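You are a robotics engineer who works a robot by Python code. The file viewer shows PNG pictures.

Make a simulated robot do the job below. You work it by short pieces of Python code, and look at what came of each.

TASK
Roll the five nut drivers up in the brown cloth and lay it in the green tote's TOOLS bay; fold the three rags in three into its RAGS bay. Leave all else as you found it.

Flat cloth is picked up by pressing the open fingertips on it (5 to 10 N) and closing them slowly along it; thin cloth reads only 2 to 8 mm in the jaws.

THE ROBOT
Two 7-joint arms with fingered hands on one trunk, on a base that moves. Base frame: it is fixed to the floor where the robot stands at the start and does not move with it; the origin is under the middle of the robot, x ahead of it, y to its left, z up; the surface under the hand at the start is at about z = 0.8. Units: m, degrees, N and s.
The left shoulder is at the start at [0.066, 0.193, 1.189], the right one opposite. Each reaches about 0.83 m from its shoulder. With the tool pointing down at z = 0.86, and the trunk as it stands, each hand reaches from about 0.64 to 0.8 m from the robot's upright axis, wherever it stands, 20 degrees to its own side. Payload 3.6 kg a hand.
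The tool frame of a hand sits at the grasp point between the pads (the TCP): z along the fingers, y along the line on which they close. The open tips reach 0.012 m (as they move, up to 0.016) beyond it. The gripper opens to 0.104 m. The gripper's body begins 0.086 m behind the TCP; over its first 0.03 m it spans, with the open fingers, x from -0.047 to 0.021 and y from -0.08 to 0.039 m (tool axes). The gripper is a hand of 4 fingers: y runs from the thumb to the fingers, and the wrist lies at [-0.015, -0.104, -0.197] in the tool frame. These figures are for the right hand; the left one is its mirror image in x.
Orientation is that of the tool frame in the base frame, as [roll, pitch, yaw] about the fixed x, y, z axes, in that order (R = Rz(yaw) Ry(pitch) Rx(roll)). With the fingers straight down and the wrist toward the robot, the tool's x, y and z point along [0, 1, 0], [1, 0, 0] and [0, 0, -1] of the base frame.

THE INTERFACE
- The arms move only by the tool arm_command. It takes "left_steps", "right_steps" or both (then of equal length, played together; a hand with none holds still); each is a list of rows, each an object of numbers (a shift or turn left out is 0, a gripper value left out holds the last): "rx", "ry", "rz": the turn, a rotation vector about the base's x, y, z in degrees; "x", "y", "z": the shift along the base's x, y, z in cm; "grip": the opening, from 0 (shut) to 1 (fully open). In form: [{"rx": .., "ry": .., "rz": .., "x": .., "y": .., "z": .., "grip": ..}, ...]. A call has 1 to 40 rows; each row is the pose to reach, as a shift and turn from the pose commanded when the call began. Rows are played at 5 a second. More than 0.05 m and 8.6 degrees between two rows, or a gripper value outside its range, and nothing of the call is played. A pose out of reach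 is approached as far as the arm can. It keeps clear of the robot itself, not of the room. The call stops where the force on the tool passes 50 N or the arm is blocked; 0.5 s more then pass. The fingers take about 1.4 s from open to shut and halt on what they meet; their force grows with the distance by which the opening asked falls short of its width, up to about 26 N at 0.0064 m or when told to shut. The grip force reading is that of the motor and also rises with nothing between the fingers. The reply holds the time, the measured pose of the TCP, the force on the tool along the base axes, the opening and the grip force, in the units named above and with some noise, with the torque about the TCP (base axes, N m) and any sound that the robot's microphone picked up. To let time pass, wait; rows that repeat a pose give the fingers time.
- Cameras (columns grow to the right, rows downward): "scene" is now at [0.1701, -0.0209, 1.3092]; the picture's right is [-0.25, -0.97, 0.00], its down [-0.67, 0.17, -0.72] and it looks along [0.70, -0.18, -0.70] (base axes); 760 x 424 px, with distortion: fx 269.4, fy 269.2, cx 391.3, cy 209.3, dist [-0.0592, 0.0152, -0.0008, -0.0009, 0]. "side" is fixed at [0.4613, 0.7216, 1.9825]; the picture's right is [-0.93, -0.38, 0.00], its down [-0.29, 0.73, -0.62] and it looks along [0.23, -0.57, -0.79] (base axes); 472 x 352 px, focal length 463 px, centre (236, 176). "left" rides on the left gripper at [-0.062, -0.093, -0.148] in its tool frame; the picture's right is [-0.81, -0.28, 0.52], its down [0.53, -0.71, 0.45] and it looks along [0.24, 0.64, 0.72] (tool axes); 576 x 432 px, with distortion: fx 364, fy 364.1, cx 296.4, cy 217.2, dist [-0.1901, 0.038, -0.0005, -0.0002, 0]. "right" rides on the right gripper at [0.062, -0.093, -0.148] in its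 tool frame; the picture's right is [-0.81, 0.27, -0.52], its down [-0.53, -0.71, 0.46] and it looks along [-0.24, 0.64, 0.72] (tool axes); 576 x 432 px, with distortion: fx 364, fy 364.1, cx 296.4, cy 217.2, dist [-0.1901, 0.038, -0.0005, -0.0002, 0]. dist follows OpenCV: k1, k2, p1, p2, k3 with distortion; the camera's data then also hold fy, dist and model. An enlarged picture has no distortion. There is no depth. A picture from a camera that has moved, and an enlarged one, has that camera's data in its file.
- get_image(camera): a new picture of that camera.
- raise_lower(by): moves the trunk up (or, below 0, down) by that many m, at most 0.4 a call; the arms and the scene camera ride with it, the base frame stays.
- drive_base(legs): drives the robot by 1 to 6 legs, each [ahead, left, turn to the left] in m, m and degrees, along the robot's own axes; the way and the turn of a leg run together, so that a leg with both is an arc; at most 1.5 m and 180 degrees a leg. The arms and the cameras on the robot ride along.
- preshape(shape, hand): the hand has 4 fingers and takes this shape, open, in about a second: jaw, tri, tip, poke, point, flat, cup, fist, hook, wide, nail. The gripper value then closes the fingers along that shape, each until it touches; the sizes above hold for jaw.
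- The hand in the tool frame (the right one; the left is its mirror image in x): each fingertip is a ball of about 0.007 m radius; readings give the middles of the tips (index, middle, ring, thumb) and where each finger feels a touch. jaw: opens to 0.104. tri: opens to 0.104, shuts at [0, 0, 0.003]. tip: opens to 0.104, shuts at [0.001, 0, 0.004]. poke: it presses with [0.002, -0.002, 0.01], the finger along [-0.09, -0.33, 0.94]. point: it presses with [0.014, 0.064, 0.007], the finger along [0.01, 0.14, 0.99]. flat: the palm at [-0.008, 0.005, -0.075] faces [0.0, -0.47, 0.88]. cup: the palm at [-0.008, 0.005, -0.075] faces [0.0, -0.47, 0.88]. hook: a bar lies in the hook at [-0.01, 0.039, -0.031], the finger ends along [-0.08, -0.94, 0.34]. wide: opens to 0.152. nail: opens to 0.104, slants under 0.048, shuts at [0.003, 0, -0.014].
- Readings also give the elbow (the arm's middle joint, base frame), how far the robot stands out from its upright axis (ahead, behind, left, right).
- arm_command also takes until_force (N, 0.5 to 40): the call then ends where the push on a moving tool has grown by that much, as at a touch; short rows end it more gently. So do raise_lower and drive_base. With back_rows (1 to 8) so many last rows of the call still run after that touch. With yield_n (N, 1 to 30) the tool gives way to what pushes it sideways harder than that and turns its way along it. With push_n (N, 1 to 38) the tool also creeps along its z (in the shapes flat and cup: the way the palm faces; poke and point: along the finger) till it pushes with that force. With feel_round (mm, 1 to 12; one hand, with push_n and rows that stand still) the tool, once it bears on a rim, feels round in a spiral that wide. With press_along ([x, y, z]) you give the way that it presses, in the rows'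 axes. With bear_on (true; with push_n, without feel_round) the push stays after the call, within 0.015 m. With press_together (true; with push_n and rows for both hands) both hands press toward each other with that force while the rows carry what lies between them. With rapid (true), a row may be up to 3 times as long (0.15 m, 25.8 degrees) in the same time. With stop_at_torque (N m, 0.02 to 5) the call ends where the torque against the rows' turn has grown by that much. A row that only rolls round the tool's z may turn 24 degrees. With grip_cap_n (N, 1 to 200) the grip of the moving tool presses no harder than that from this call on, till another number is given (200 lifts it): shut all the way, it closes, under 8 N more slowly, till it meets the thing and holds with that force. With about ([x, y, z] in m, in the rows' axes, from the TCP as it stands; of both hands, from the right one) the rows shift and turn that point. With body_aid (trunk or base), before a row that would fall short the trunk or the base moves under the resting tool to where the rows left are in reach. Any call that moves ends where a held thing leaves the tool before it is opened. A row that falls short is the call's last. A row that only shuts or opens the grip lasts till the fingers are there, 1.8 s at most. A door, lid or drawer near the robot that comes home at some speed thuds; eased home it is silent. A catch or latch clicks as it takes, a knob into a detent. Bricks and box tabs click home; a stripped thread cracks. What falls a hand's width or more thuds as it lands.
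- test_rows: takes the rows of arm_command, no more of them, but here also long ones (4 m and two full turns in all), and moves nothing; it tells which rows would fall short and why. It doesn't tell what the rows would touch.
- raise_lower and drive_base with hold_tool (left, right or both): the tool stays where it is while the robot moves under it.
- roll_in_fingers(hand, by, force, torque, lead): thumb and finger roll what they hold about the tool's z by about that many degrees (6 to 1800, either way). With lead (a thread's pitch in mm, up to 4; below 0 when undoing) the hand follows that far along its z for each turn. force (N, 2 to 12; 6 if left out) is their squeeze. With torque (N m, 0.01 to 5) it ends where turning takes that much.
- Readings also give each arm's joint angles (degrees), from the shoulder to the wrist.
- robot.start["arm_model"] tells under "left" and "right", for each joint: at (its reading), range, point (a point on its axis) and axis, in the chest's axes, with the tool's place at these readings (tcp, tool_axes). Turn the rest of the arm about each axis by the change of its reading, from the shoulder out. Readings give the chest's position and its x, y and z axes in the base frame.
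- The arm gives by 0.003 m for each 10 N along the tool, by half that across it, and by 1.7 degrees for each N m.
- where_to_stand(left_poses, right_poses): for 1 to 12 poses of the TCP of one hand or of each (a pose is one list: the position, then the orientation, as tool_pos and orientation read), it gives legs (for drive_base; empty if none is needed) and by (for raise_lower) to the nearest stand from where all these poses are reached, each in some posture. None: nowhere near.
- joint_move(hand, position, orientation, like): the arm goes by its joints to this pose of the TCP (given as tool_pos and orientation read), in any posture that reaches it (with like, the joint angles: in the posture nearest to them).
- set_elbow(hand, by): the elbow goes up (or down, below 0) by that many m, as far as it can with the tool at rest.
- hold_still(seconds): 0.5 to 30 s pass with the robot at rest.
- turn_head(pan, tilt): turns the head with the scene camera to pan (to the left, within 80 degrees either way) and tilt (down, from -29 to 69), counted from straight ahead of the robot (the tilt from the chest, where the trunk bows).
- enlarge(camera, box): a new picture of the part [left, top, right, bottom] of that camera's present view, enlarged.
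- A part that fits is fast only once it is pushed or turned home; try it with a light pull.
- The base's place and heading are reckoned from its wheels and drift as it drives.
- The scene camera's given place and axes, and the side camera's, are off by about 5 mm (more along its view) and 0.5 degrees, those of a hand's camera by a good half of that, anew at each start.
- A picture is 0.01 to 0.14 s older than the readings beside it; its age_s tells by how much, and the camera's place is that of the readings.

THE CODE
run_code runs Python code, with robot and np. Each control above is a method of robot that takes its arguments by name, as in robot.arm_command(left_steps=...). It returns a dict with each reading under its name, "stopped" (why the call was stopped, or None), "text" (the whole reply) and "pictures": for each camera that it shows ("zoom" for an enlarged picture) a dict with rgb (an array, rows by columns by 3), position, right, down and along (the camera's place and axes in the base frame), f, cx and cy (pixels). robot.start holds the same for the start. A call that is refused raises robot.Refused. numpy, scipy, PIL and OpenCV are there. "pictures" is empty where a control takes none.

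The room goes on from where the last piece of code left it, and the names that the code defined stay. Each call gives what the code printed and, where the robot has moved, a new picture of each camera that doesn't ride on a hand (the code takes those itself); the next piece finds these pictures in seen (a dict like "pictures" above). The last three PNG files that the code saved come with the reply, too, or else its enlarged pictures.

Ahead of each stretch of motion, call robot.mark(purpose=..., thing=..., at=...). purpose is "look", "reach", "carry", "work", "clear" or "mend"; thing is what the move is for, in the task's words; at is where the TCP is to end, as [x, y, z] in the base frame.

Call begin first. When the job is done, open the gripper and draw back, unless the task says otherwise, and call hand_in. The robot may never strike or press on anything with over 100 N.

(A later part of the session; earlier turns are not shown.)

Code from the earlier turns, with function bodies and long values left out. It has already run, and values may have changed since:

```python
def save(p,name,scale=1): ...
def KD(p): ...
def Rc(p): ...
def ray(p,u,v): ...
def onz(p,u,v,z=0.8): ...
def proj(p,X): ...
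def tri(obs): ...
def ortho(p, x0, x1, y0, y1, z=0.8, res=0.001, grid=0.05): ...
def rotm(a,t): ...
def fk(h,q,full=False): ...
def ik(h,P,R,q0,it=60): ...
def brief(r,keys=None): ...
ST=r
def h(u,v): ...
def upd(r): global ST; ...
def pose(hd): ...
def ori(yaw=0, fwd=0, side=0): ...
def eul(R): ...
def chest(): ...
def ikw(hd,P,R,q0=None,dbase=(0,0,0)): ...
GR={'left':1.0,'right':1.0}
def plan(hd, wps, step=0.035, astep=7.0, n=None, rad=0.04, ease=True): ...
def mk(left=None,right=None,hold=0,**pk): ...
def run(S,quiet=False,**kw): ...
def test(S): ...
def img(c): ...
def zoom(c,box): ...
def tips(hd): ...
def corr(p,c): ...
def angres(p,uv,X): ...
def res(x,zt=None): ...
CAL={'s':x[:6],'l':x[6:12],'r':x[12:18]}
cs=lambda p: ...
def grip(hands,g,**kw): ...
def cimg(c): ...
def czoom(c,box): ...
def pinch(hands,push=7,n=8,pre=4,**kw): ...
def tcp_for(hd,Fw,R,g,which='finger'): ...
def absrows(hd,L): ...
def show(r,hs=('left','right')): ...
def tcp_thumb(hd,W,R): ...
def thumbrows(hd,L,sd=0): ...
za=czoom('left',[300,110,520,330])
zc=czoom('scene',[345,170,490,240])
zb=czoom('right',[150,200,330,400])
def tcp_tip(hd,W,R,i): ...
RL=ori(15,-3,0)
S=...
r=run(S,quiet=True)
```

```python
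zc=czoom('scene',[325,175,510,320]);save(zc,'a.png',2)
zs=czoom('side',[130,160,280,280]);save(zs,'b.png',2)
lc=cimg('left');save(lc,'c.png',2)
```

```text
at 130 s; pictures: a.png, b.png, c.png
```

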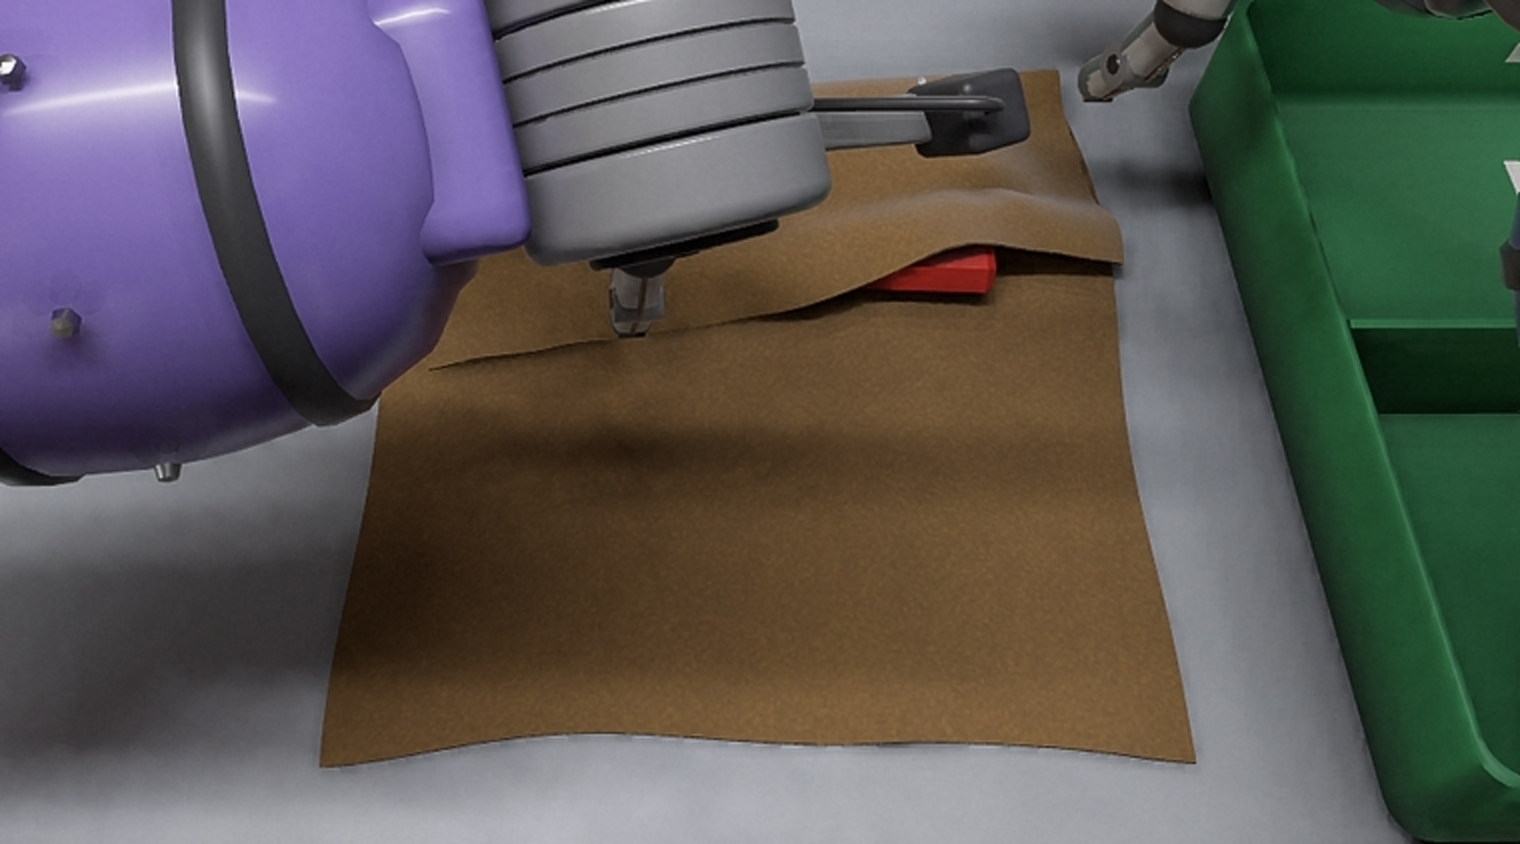

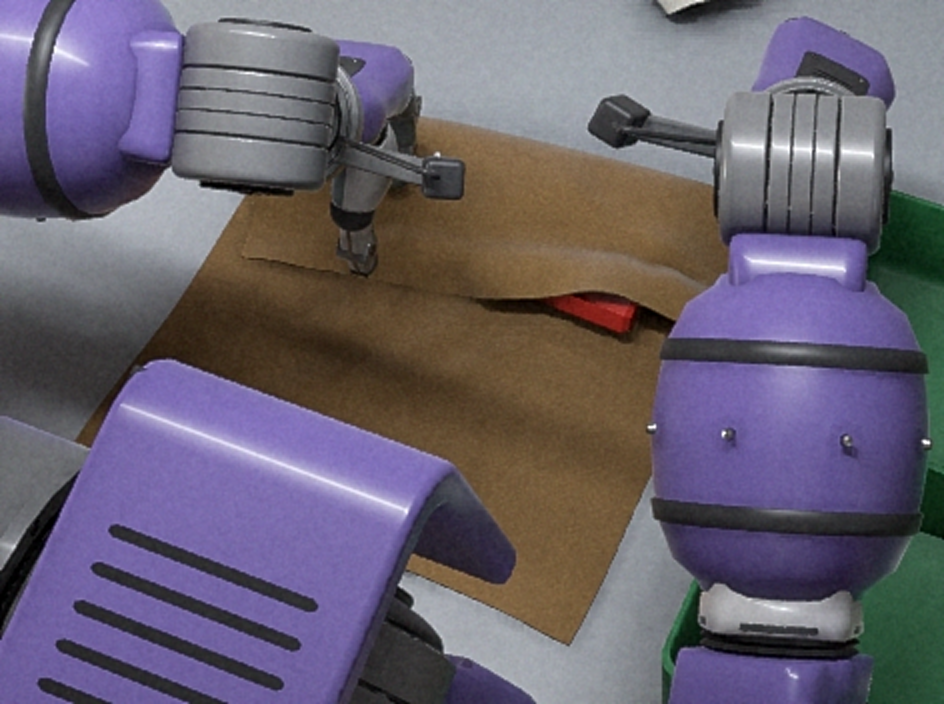

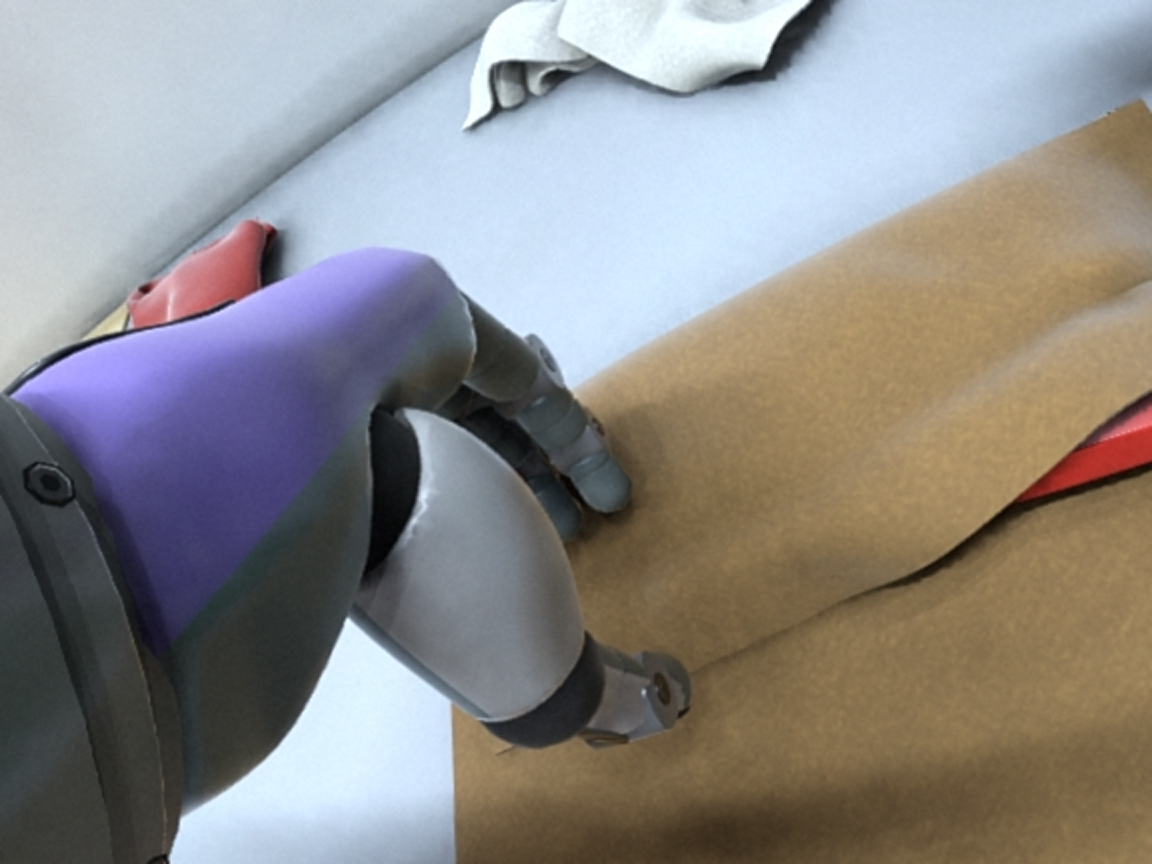

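```python
for n,uv,z in (('flapL',(430,370),0.804),('flapM',(760,318),0.804),('flapR',(1122,263),0.81),('flap over red',(985,245),0.826),('foldR',(1058,72),0.815),('nearL',(320,767),0.801),('nearM',(600,735),0.801),('nearM2',(850,745),0.801),('nearR',(1196,763),0.801),('red butt',(993,272),0.8115)): print(n,onz(zc,*h(*uv),z))
print(onz(lc,*h(590,378),0.818),onz(lc,*h(900,212),0.818),onz(lc,*h(1140,100),0.815))
for f in (-60,-45,-30,-15,0,20,40,55):
  print(f,[ (ikw('left',[0.915,y,0.825],ori(0,f,-10),[70,35,-70,100,10,-70,70])[0:2]) for y in (-0.02,)],[round(float(ikw('left',[0.915,y,0.825],ori(0,f,-10),[70,35,-70,100,10,-70,70])[1]),3) for y in (0.05,0.1,0.15)])
```

```text
flapL [0.9761 0.0564 0.804 ]
flapM [0.8554 0.033  0.804 ]
flapR [0.7194 0.011  0.81  ]
flap over red [0.7742 0.0141 0.826 ]
foldR [ 0.7308 -0.0775  0.815 ]
nearL [0.9996 0.1956 0.801 ]
nearM [0.9123 0.1846 0.801 ]
nearM2 [0.8336 0.1866 0.801 ]
nearR [0.726  0.1906 0.801 ]
red butt [0.7687 0.0166 0.8115]
[ 0.9226 -0.0552  0.818 ] [ 0.8136 -0.0698  0.818 ] [ 0.7319 -0.0789  0.815 ]
-60 [(array([ 96.,  -9., -62.,  11.,  70., -95.,  25.]), np.float64(0.0016))] [0.0, 0.0, 0.0]
-45 [(array([ 86.,  10., -62.,  60.,  64., -92.,  47.]), np.float64(0.0))] [0.0, 0.0, 0.0]
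-30 [(array([ 81.,  18., -63.,  81.,  54., -86.,  57.]), np.float64(0.0))] [0.0, 0.0, 0.0]
-15 [(array([ 76.,  23., -65.,  96.,  39., -81.,  65.]), np.float64(0.0002))] [0.0, 0.0, 0.0]
0 [(array([ 71.,  27., -67., 106.,  21., -76.,  72.]), np.float64(0.0))] [0.0, 0.0, 0.0]
20 [(array([ 63.,  30., -72., 112.,  -9., -70.,  82.]), np.float64(0.0))] [0.0, 0.0, 0.0]
40 [(array([ 55.,  30., -75., 108., -43., -64.,  95.]), np.float64(0.0))] [0.0, 0.0, 0.0]
55 [(array([ 50.,  28., -77., 100., -68., -63., 109.]), np.float64(0.0))] [0.0, 0.0, 0.0]
at 130 s; pictures: none, as the robot has not moved
```

```python
RL=ori(0,1.6,-6);RR=ori(0,1.6,6)
g=0.37;sp=g*0.104/2+0.007
PL=np.array([0.950,0.1885-0.005-sp,0.8165]);PR=np.array([0.775,0.1865-0.005-sp,0.8165])
robot.mark(purpose='reach',thing='near edge of the brown cloth',at=list(PR))
pl,_=pose('left')
S=mk(left=[(pl+[0,0.005,0.025],None),(PL+[0,0,0.035],RL,g),(PL,)],right=[([0.755,0.05,0.875],ori(0,2,8)),(PR+[0,0,0.035],RR,g),(PR,)],step=0.03,rad=0.025)
test(S)
print(onz(zc,*h(480,745),0.801),onz(zc,*h(1040,745),0.801))
```

```text
right hand would fall short: row 7, 8, 9 (row 7: joint 4 at its end (1 is at the shoulder); short by 0.006 m and 0.0 degrees; another posture of the arm reaches the last pose; with body_aid the robot looks for a place from which the rows are in reach)
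left fingertips at the last pose, as now bent (base frame): [[0.943, 0.129, 0.814], [0.96, 0.129, 0.812], [0.978, 0.128, 0.814], [0.95, 0.186, 0.813]]
right fingertips at the last pose, as now bent (base frame): [[0.782, 0.127, 0.813], [0.765, 0.127, 0.812], [0.748, 0.126, 0.813], [0.776, 0.184, 0.812]]
[0.95   0.1882 0.801 ] [0.7738 0.1858 0.801 ]
at 130 s; pictures: scene, side
```

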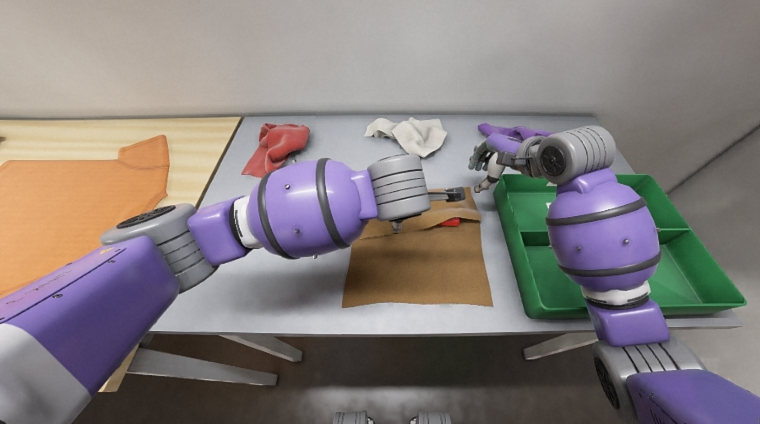

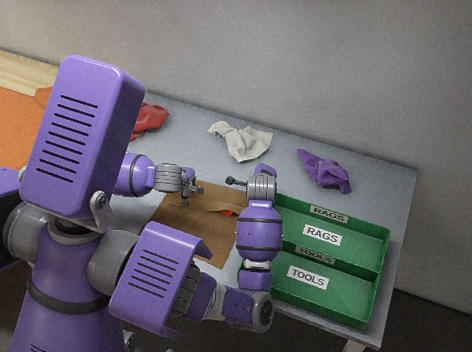

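```python
def chk(stand,items):
    x0,y0,_=ST['robot x, y, heading'];db=(stand[0]-x0,stand[1]-y0,0)
    for nm,hd,P,R in items:
        best=None
        for q0 in ([60,35,-60,100,10,-70,60],[30,30,-30,110,0,-70,40]):
            q0=np.array(q0,float)
            if hd=='right':q0=q0*[1,1,-1,1,-1,1,-1]
            q,e,el=ikw(hd,P,R,q0,db)
            if best is None or e<best[1]-1e-3:best=(q,e,el)
        print('  ',nm,hd,*best)
items=[('pinch','left',[0.95,0.157,0.815],ori(0,2,-6)),('pinch','right',[0.775,0.155,0.815],ori(0,2,6)),
('rel','left',[0.95,-0.08,0.835],ori(0,-25,-6)),('rel','right',[0.775,-0.08,0.835],ori(0,-25,6)),
('scoop','left',[0.915,-0.03,0.815],ori(0,0,-15)),('scoop','right',[0.805,-0.03,0.815],ori(0,0,15)),
('tote','left',[0.555,0.135,0.825],ori(0,0,-15)),('tote','right',[0.445,0.135,0.825],ori(0,0,15)),
('tote hi','left',[0.555,0.16,0.92],ori(0,0,-15)),('tote hi','right',[0.445,0.16,0.92],ori(0,0,15))]
for st in ((0.70,0.53),(0.66,0.52)):
    print(st);chk(st,items)
```

```text
(0.7, 0.53)
   pinch left [ 37.  79. -50. 134.  15. -50.  77.] 0.0 [1.193 0.44  1.113]
   pinch right [ 10. -23. -34. 119. -38. -75.  19.] 0.0 [0.641 0.522 0.913]
   rel left [ 87.  31. -53.  54.  60. -78.  17.] 0.0 [1.033 0.218 1.067]
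   rel right [ 87. -23.  -1.  30. -10. -79.  24.] 0.0 [0.631 0.2   1.072]
   scoop left [ 64.  51. -51.  96.  47. -49.  44.] 0.0 [1.12  0.327 1.03 ]
   scoop right [ 47. -23. -16.  82. -16. -70.  25.] 0.0001 [0.636 0.336 0.934]
   tote left [ 56.   4. -69. 109.  -2. -91.  77.] 0.0 [0.887 0.307 0.921]
   tote right [  37.  -22.   47.  129.   14. -104.  -39.] 0.0 [0.602 0.388 0.901]
   tote hi left [  63.   -1.  -67.  121.    3. -110.   77.] 0.0 [0.861 0.274 0.945]
   tote hi right [ 134.  -22.  128.  143.  -50.  -90. -120.] 0.0001 [0.606 0.175 1.263]
(0.66, 0.52)
   pinch left [ 34.  88. -50. 132.  13. -39.  82.] 0.0002 [1.161 0.441 1.158]
   pinch right [ 12. -23. -41. 113. -42. -76.  28.] 0.0 [0.603 0.504 0.913]
   rel left [ 86.  35. -53.  55.  62. -77.  14.] 0.0001 [1.014 0.22  1.07 ]
   rel right [ 96. -23. -30.  14.  18. -71.  34.] 0.0003 [0.604 0.182 1.113]
   scoop left [ 63.  57. -52.  96.  53. -45.  39.] 0.0001 [1.1   0.334 1.047]
   scoop right [ 49. -23. -24.  78. -17. -69.  34.] 0.0 [0.6   0.32  0.939]
   tote left [ 54.  11. -68. 117.  -1. -91.  76.] 0.0 [0.886 0.307 0.917]
   tote right [ 26. -20.  34. 134.  16. -98. -28.] 0.0 [0.559 0.432 0.891]
   tote hi left [  61.    6.  -66.  129.    5. -111.   77.] 0.0 [0.856 0.27  0.939]
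   tote hi right [ 142.  -23.  138.  144.  -48.  -81. -123.] 0.0167 [0.573 0.178 1.296]
at 130 s; pictures: none, as the robot has not moved
```

```python
for xr,sd,yw in ((0.79,2,0),(0.785,4,5),(0.775,6,8),(0.775,6,12)):
    RR=ori(yw,1.4,sd);PR=np.array([xr,0.1858-0.005-sp,0.8165])
    S=mk(left=[(pl+[0,0.005,0.025],None),(PL+[0,0,0.03],RL,g),(PL,)],right=[([0.755,0.05,0.865],ori(0,2,8)),(PR+[0,-0.01,0.02],RR,g),(PR,)],step=0.03,rad=0.025)
    print(xr,sd,yw,robot.test_rows(**S)['text'].split('\n')[0],ikw('right',PR,RR,[20,15,0,130,0,-90,0]))
```

```text
0.79 2 0 every row is in reach (array([  3.,   1., -14., 143., -11., -82.,  11.]), np.float64(0.0), array([0.712, 0.522, 0.892]))
0.785 4 5 right hand would fall short: row 8 (row 8: joint 4 at its end (1 is at the shoulder); short by 0.007 m and 0.0 degrees; another posture of the arm reaches the last pose; with body_aid the robot looks for a place from which the rows are in reach) (array([  3.,   3., -10., 144.,  -1., -81.,   7.]), np.float64(0.0), array([0.698, 0.521, 0.892]))
0.775 6 8 every row is in reach (array([  3.,   5.,  -5., 143.,   7., -81.,   3.]), np.float64(0.0), array([0.686, 0.52 , 0.893]))
0.775 6 12 every row is in reach (array([  3.,   7.,  -4., 143.,  12., -81.,   1.]), np.float64(0.0), array([0.677, 0.516, 0.892]))
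at 130 s; pictures: scene, side
```

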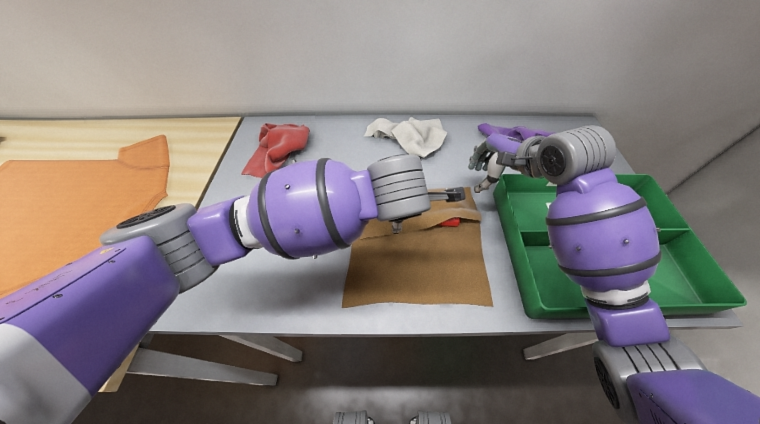

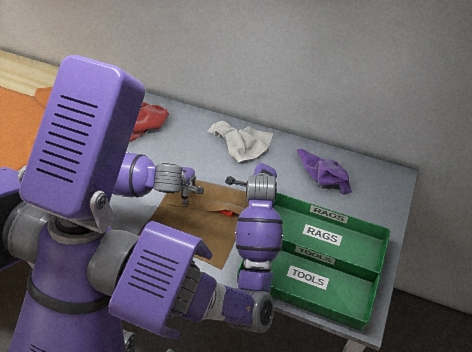

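```python
RR=ori(0,1.6,6);PR=np.array([0.775,0.1858-0.005-sp,0.8165]);off=np.array([0.04,-0.04,0.035])
S=mk(left=[(pl+[0,0.005,0.025],None),(PL+off,RL,g)],right=[([0.76,0.0,0.875],ori(0,2,8)),(PR+off,RR,g)],step=0.035,rad=0.025)
run(S,quiet=True)
r=upd(robot.drive_base(legs=[[-0.04,-0.04,0]]));brief(r)
zc=czoom('scene',[300,160,490,310]);save(zc,'a.png',2)
za=cimg('left');zb=cimg('right');save(za,'b.png',2);save(zb,'c.png',2)
```

```text
time_s=133.8; stopped=None; left_tool_pos=[0.9495, 0.156, 0.8515]; left_orientation=[178.4, 5.8, -0.4]; left_wrist_force=[-0.1, 0.3, 0.2]; left_gripper_width=0.0396; left_grip_force=0.0; left_joint angles=[70.1, 47.5, -79.2, 140.4, 13.6, -88.7, 86.1]; left_elbow=[1.2711, 0.306, 1.025]; right_tool_pos=[0.7751, 0.1532, 0.8508]; right_orientation=[178.4, -5.9, 0.3]; right_wrist_force=[-0.4, 0.3, 0.3]; right_gripper_width=0.0389; right_grip_force=0.1; right_joint angles=[23.5, 20.0, -27.4, 141.2, -1.1, -93.6, 37.2]; right_elbow=[0.579, 0.449, 0.89]; robot x, y, heading=[0.866, 0.5336, -88.8]; chest position=[0.8645, 0.4823, 1.1976]
at 134 s; pictures: scene, side, a.png, b.png, c.png
```

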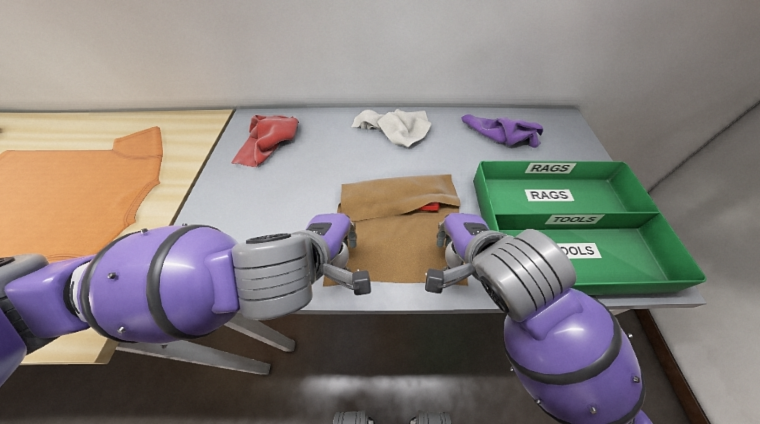

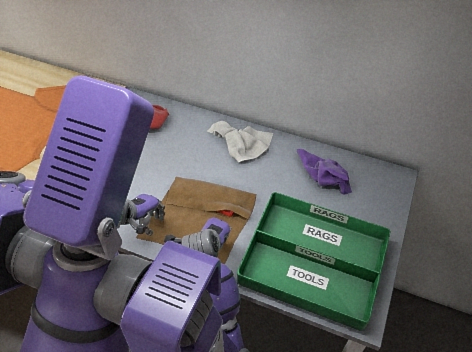

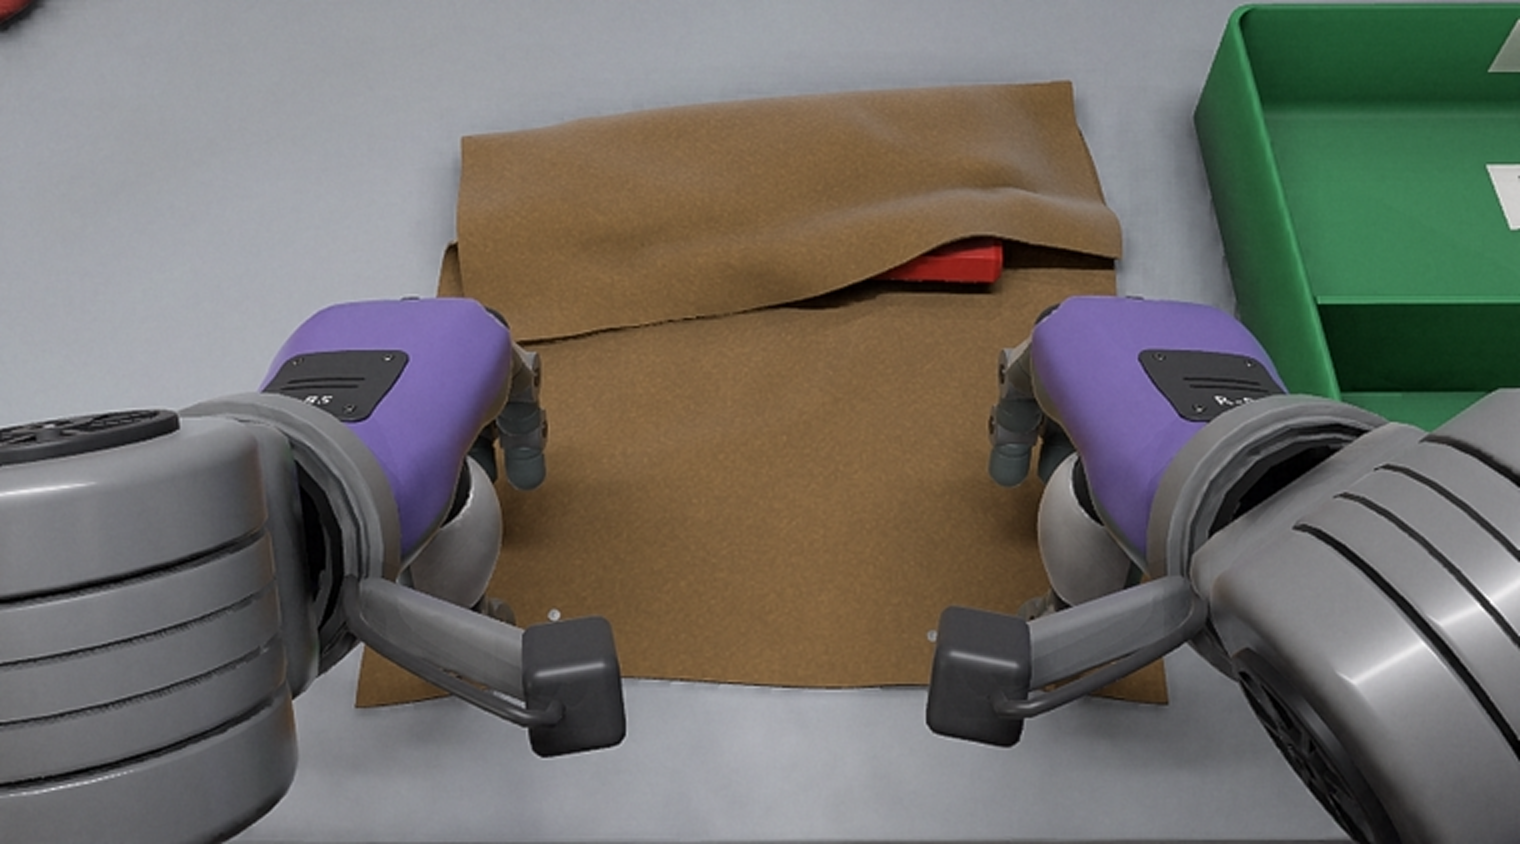

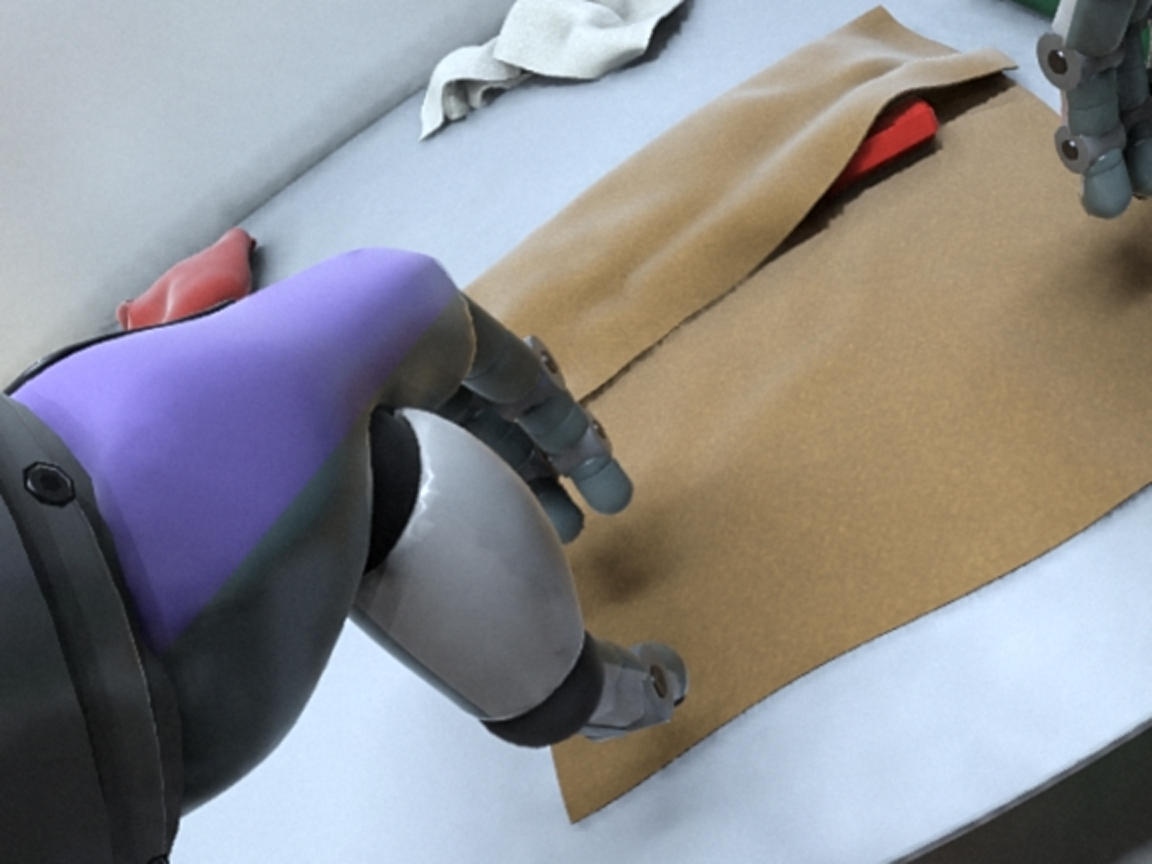

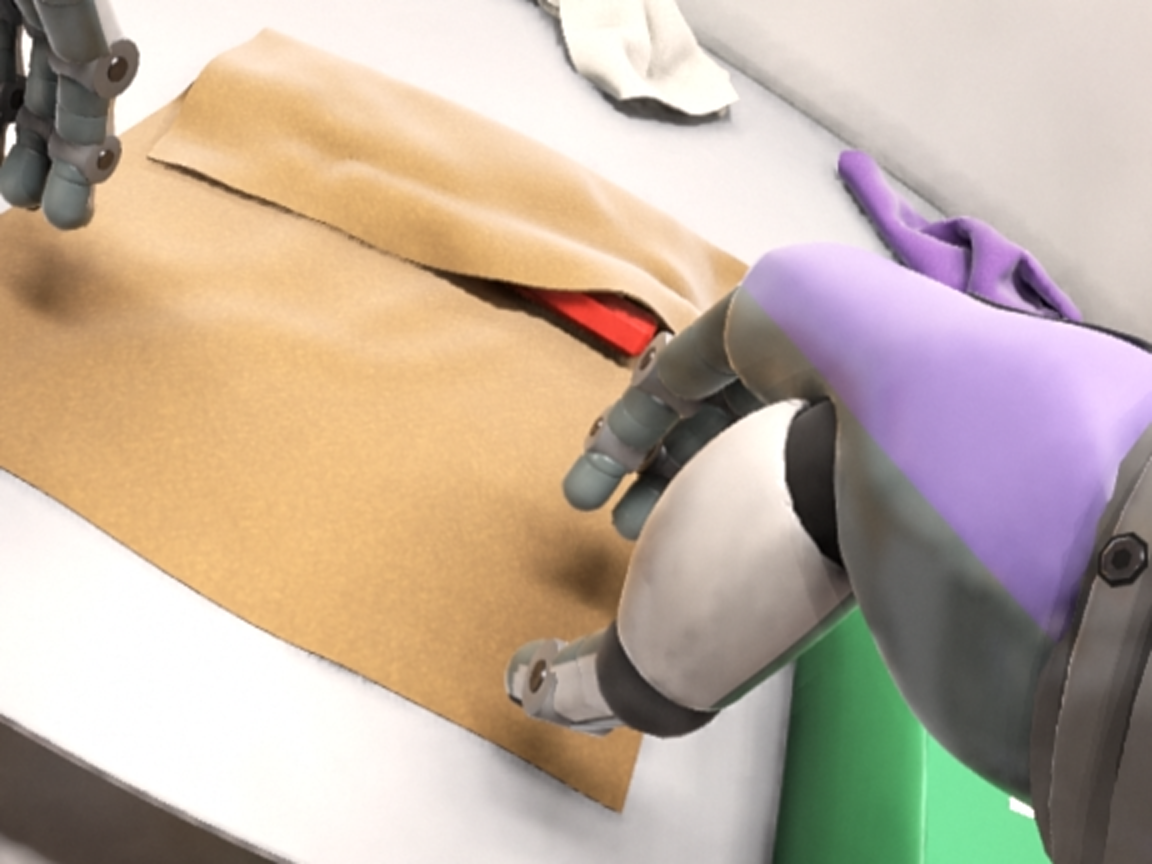

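```python
eL=[onz(za,*h(*uv),0.801) for uv in ((573,823),(700,742),(790,684))];eR=[onz(zb,*h(*uv),0.801) for uv in ((622,812),(480,735),(380,682))];print(eL,eR)
yl=np.interp(0.95,[e[0] for e in eL[::-1]],[e[1] for e in eL[::-1]]);yr=np.interp(0.775,[e[0] for e in eR],[e[1] for e in eR]);print(yl,yr)
PL=np.array([0.950,yl-0.0055-sp,0.8155]);PR=np.array([0.775,yr-0.0055-sp,0.8155])
S=mk(left=[(PL,RL)],right=[(PR,RR)],step=0.015,rad=0.015);test(S);run(S,quiet=True)
def level(hands,push=10,tol=0.13,tries=3,first=5):
    T0={k:np.array(ST[k+'_torque']) for k in hands}
    r=run({k+'_steps':[{'grip':GR[k]}]*first for k in hands},push_n=push,quiet=True);show(r,hands)
    for i in range(tries):
        S={};need=False
        for k in hands:
            P,R=pose(k);tq=float((np.array(r[k+'_torque'])-T0[k])@R[:,0])
            a=0 if abs(tq)<tol else tq/0.42
            need|=a!=0;v=R[:,0]*a
            S[k+'_steps']=[dict(rx=v[0],ry=v[1],rz=v[2],grip=GR[k])]*3
        if not need:break
        r=run(S,push_n=push,quiet=True);show(r,hands)
    return r
def shut(hands,push=10,n=8):
    for i in range(3):
        S={k+'_steps':([{'grip':GR[k]}]*(2 if i else 0))+[{'grip':float(a)} for a in np.linspace(GR[k],0,n+1)[1:]]+[{'grip':0.0}]*2 for k in hands}
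        r=run(S,push_n=push,grip_cap_n=200,quiet=True);show(r,hands)
        if not r['stopped']:break
        for k in hands:GR[k]=min(1,r[k+'_gripper_width']/0.104)
        n=max(2,int(n*0.5))
    return r
robot.mark(purpose='work',thing='pinch the near edge of the brown cloth',at=list(PR))
r=level(['left','right'])
r=shut(['left','right'])
save(czoom('left',[200,130,576,432]),'a.png',2);save(czoom('right',[0,130,376,432]),'b.png',2)
```

```text
[array([0.999 , 0.1948, 0.801 ]), array([0.9549, 0.1879, 0.801 ]), array([0.9251, 0.184 , 0.801 ])] [array([0.7251, 0.1901, 0.801 ]), array([0.7729, 0.1858, 0.801 ]), array([0.8044, 0.1843, 0.801 ])]
0.1872644587806359 0.18568095892423364
every row is in reach
left fingertips at the last pose, as now bent (base frame): [[0.944, 0.128, 0.813], [0.961, 0.128, 0.811], [0.978, 0.128, 0.813], [0.95, 0.182, 0.812]]
right fingertips at the last pose, as now bent (base frame): [[0.782, 0.127, 0.813], [0.765, 0.126, 0.811], [0.749, 0.127, 0.812], [0.776, 0.181, 0.812]]
left F [0.9, 0.5, 11.7] T [0.31, -0.02, -0.02] touch None w 0.0394 gf 0.0 ori [178.6, 5.9, -0.4] pos [0.9494, 0.1555, 0.8133]
right F [-0.9, 0.2, 8.8] T [0.2, 0.0, 0.05] touch None w 0.0394 gf 0.1 ori [178.5, -6.0, 0.3] pos [0.7758, 0.1543, 0.813]
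left F [0.9, -1.0, 9.2] T [0.16, -0.08, 0.0] touch None w 0.0382 gf 0.0 ori [179.1, 5.9, -0.4] pos [0.9495, 0.155, 0.8135]
right F [-0.8, 0.8, 9.0] T [0.11, 0.01, 0.03] touch None w 0.0398 gf 0.2 ori [178.9, -6.1, 0.2] pos [0.7758, 0.1534, 0.8127]
left F [0.9, -0.5, 10.0] T [0.1, -0.08, 0.0] touch [None, [0.015, 0.0243, 0.0121], None, None] w 0.0394 gf 0.1 ori [179.0, 5.9, -0.4] pos [0.9495, 0.155, 0.8133]
right F [-0.6, 0.8, 6.5] T [-0.02, 0.04, 0.04] touch None w 0.0406 gf 0.1 ori [178.9, -6.1, 0.2] pos [0.7758, 0.1536, 0.8126]
left F [-0.3, -0.7, 2.6] T [-0.01, -0.12, 0.02] touch None w 0.0094 gf 20.2 ori [178.5, 5.5, -0.5] pos [0.9493, 0.1532, 0.8118]
right F [0.0, -0.4, 1.1] T [-0.07, 0.04, 0.03] touch None w 0.0091 gf 24.0 ori [178.6, -5.8, 0.4] pos [0.7757, 0.1515, 0.8109]
stopped in row 6 (right hand): the held thing left the tool; the commanded pose is now the measured one
left F [0.1, 0.0, 1.4] T [-0.02, -0.03, 0.03] touch None w 0.0038 gf 14.2 ori [178.2, 5.4, -0.6] pos [0.9492, 0.1522, 0.8117]
right F [-0.3, 0.1, 1.5] T [-0.06, 0.0, 0.02] touch None w 0.0043 gf 16.6 ori [178.2, -5.7, 0.5] pos [0.7757, 0.15, 0.8111]
stopped in row 5 (right hand): the held thing left the tool; the commanded pose is now the measured one
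left F [0.0, -1.1, 5.6] T [0.04, -0.11, 0.02] touch None w 0.0 gf 26.1 ori [178.0, 5.5, -0.6] pos [0.9494, 0.1513, 0.812]
right F [0.7, 1.6, 7.8] T [0.02, 0.01, 0.02] touch None w 0.0 gf 25.7 ori [178.2, -5.9, 0.5] pos [0.7767, 0.1504, 0.8119]
at 146 s; pictures: scene, side, a.png, b.png
```

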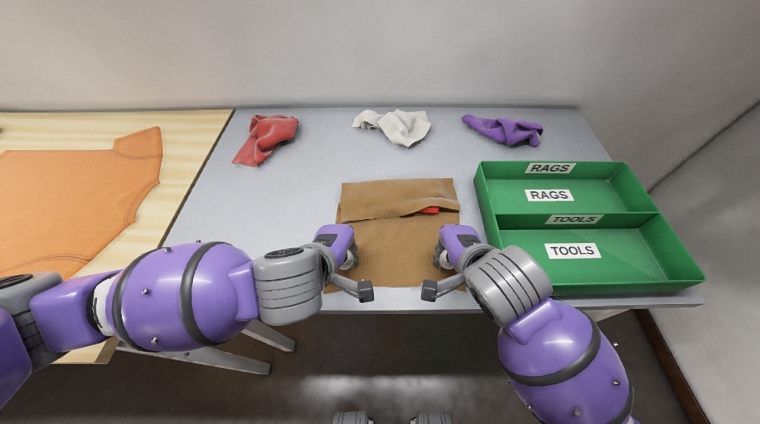

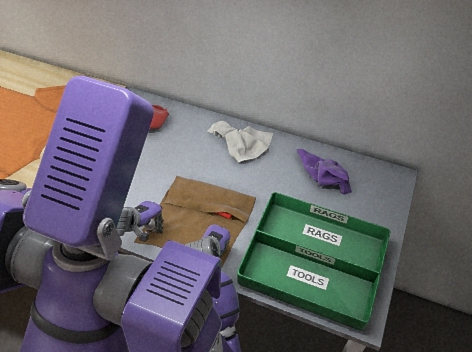

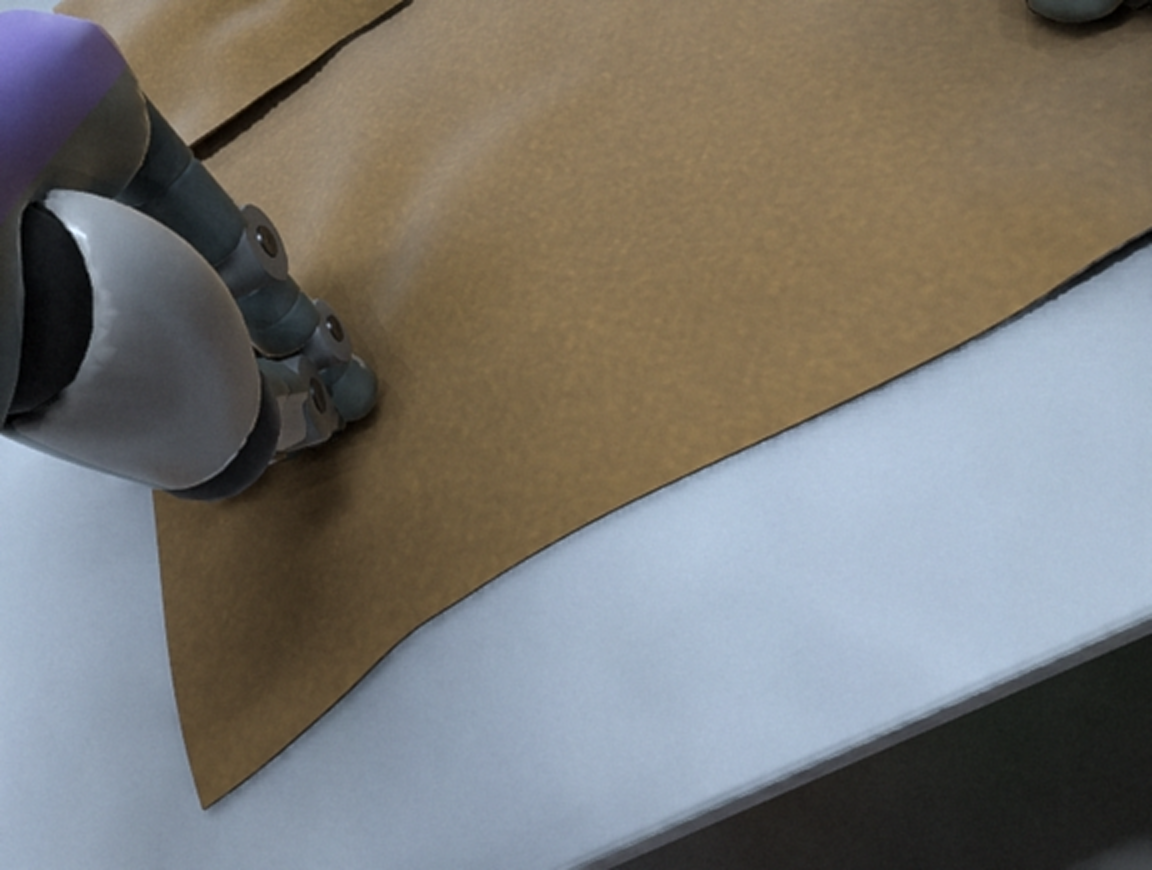

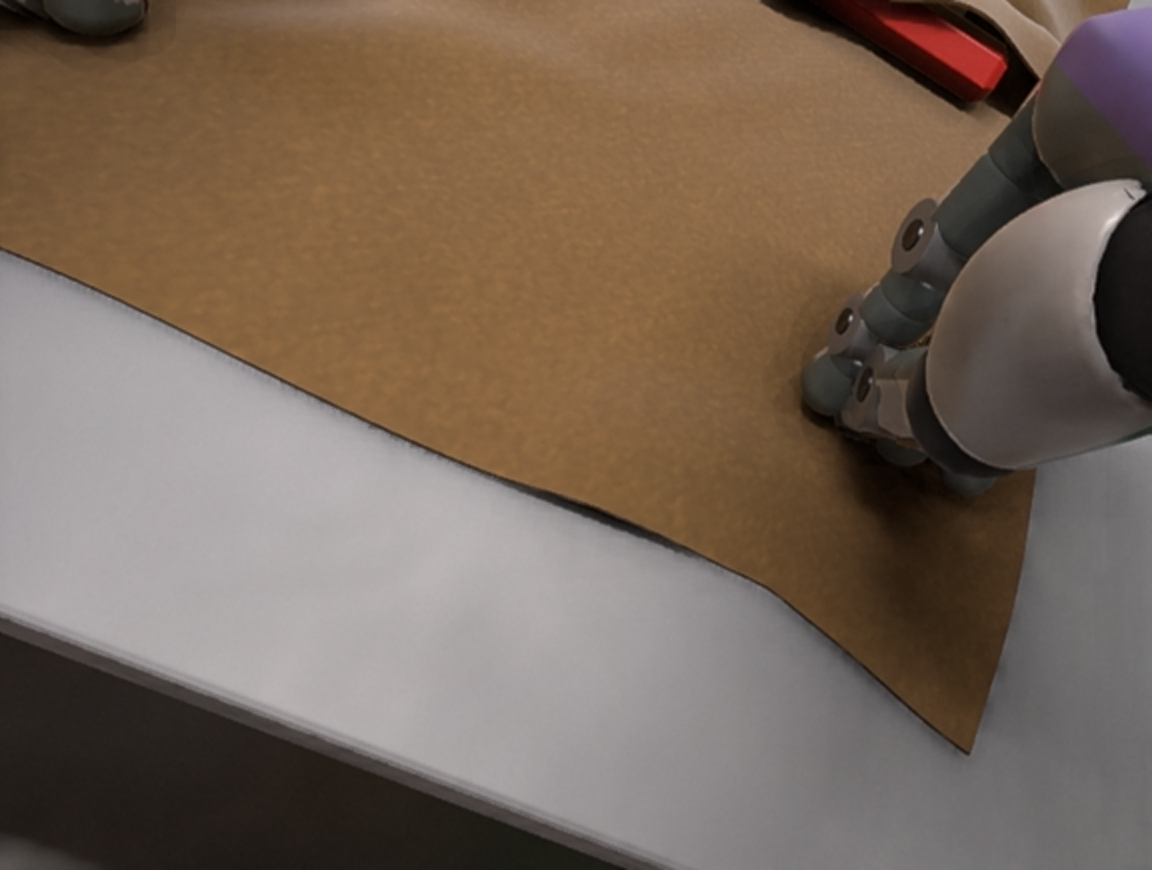

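```python
za=czoom('left',[200,130,576,432]);zb=czoom('right',[0,130,376,432])
print('cloth L',[onz(za,*h(*uv),0.801) for uv in ((205,808),(320,715),(420,626),(600,517))])
print('cloth R',[onz(zb,*h(*uv),0.801) for uv in ((969,753),(870,672),(765,585),(500,477))])
print('table',[onz(za,*h(*uv),0.80) for uv in ((565,866),(1150,606))],[onz(zb,*h(*uv),0.80) for uv in ((2,606),(680,866))])
sc=corr(seen['scene'],CAL['s']);print([onz(sc,*uv,0.8) for uv in ((330,311),(380,310),(460,309),(690,303))])
```

```text
cloth L [array([0.9958, 0.2093, 0.801 ]), array([0.9695, 0.2034, 0.801 ]), array([0.9461, 0.197 , 0.801 ]), array([0.9082, 0.1934, 0.801 ])]
cloth R [array([0.7314, 0.2023, 0.801 ]), array([0.755 , 0.1966, 0.801 ]), array([0.78  , 0.1905, 0.801 ]), array([0.832 , 0.1933, 0.801 ])]
table [array([0.9383, 0.2365, 0.8   ]), array([0.85  , 0.2346, 0.8   ])] [array([0.8781, 0.2356, 0.8   ]), array([0.7771, 0.2341, 0.8   ])]
[array([0.9799, 0.2397, 0.8   ]), array([0.8904, 0.2363, 0.8   ]), array([0.7466, 0.2335, 0.8   ]), array([0.3072, 0.2257, 0.8   ])]
at 148 s; pictures: 224_zoom.png, 225_zoom.png
```

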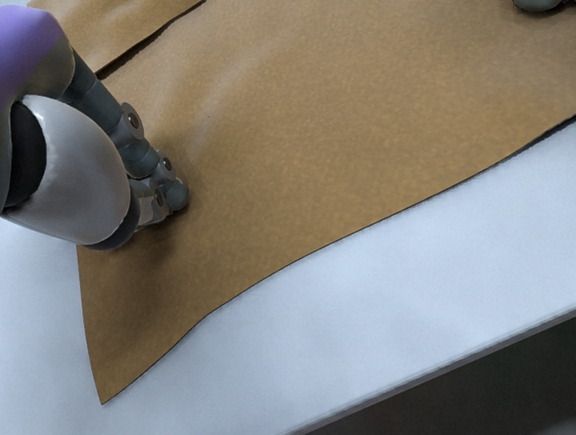

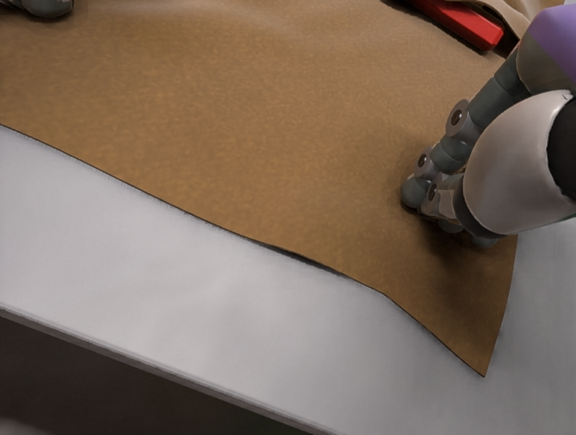

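```python
robot.mark(purpose='work',thing='draw the edge of the brown cloth over the edge of the table',at=[0.776,0.217,0.812])
r=upd(robot.drive_base(legs=[[-0.067,0,0]]));show(r);print(r['robot x, y, heading'])
za=czoom('left',[200,130,576,432]);zb=czoom('right',[0,130,376,432]);save(za,'a.png',2);save(zb,'b.png',2)
```

```text
left F [-0.3, 0.4, 6.3] T [0.0, -0.08, 0.02] touch None w 0.0 gf 26.1 ori [178.1, 5.5, -0.6] pos [0.9476, 0.2198, 0.8119]
right F [0.4, 0.2, 6.9] T [-0.04, 0.06, 0.0] touch None w 0.0 gf 25.7 ori [178.1, -5.8, 0.5] pos [0.7747, 0.2182, 0.8112]
[0.8603, 0.5943, -89.0]
at 149 s; pictures: scene, side, a.png, b.png
```

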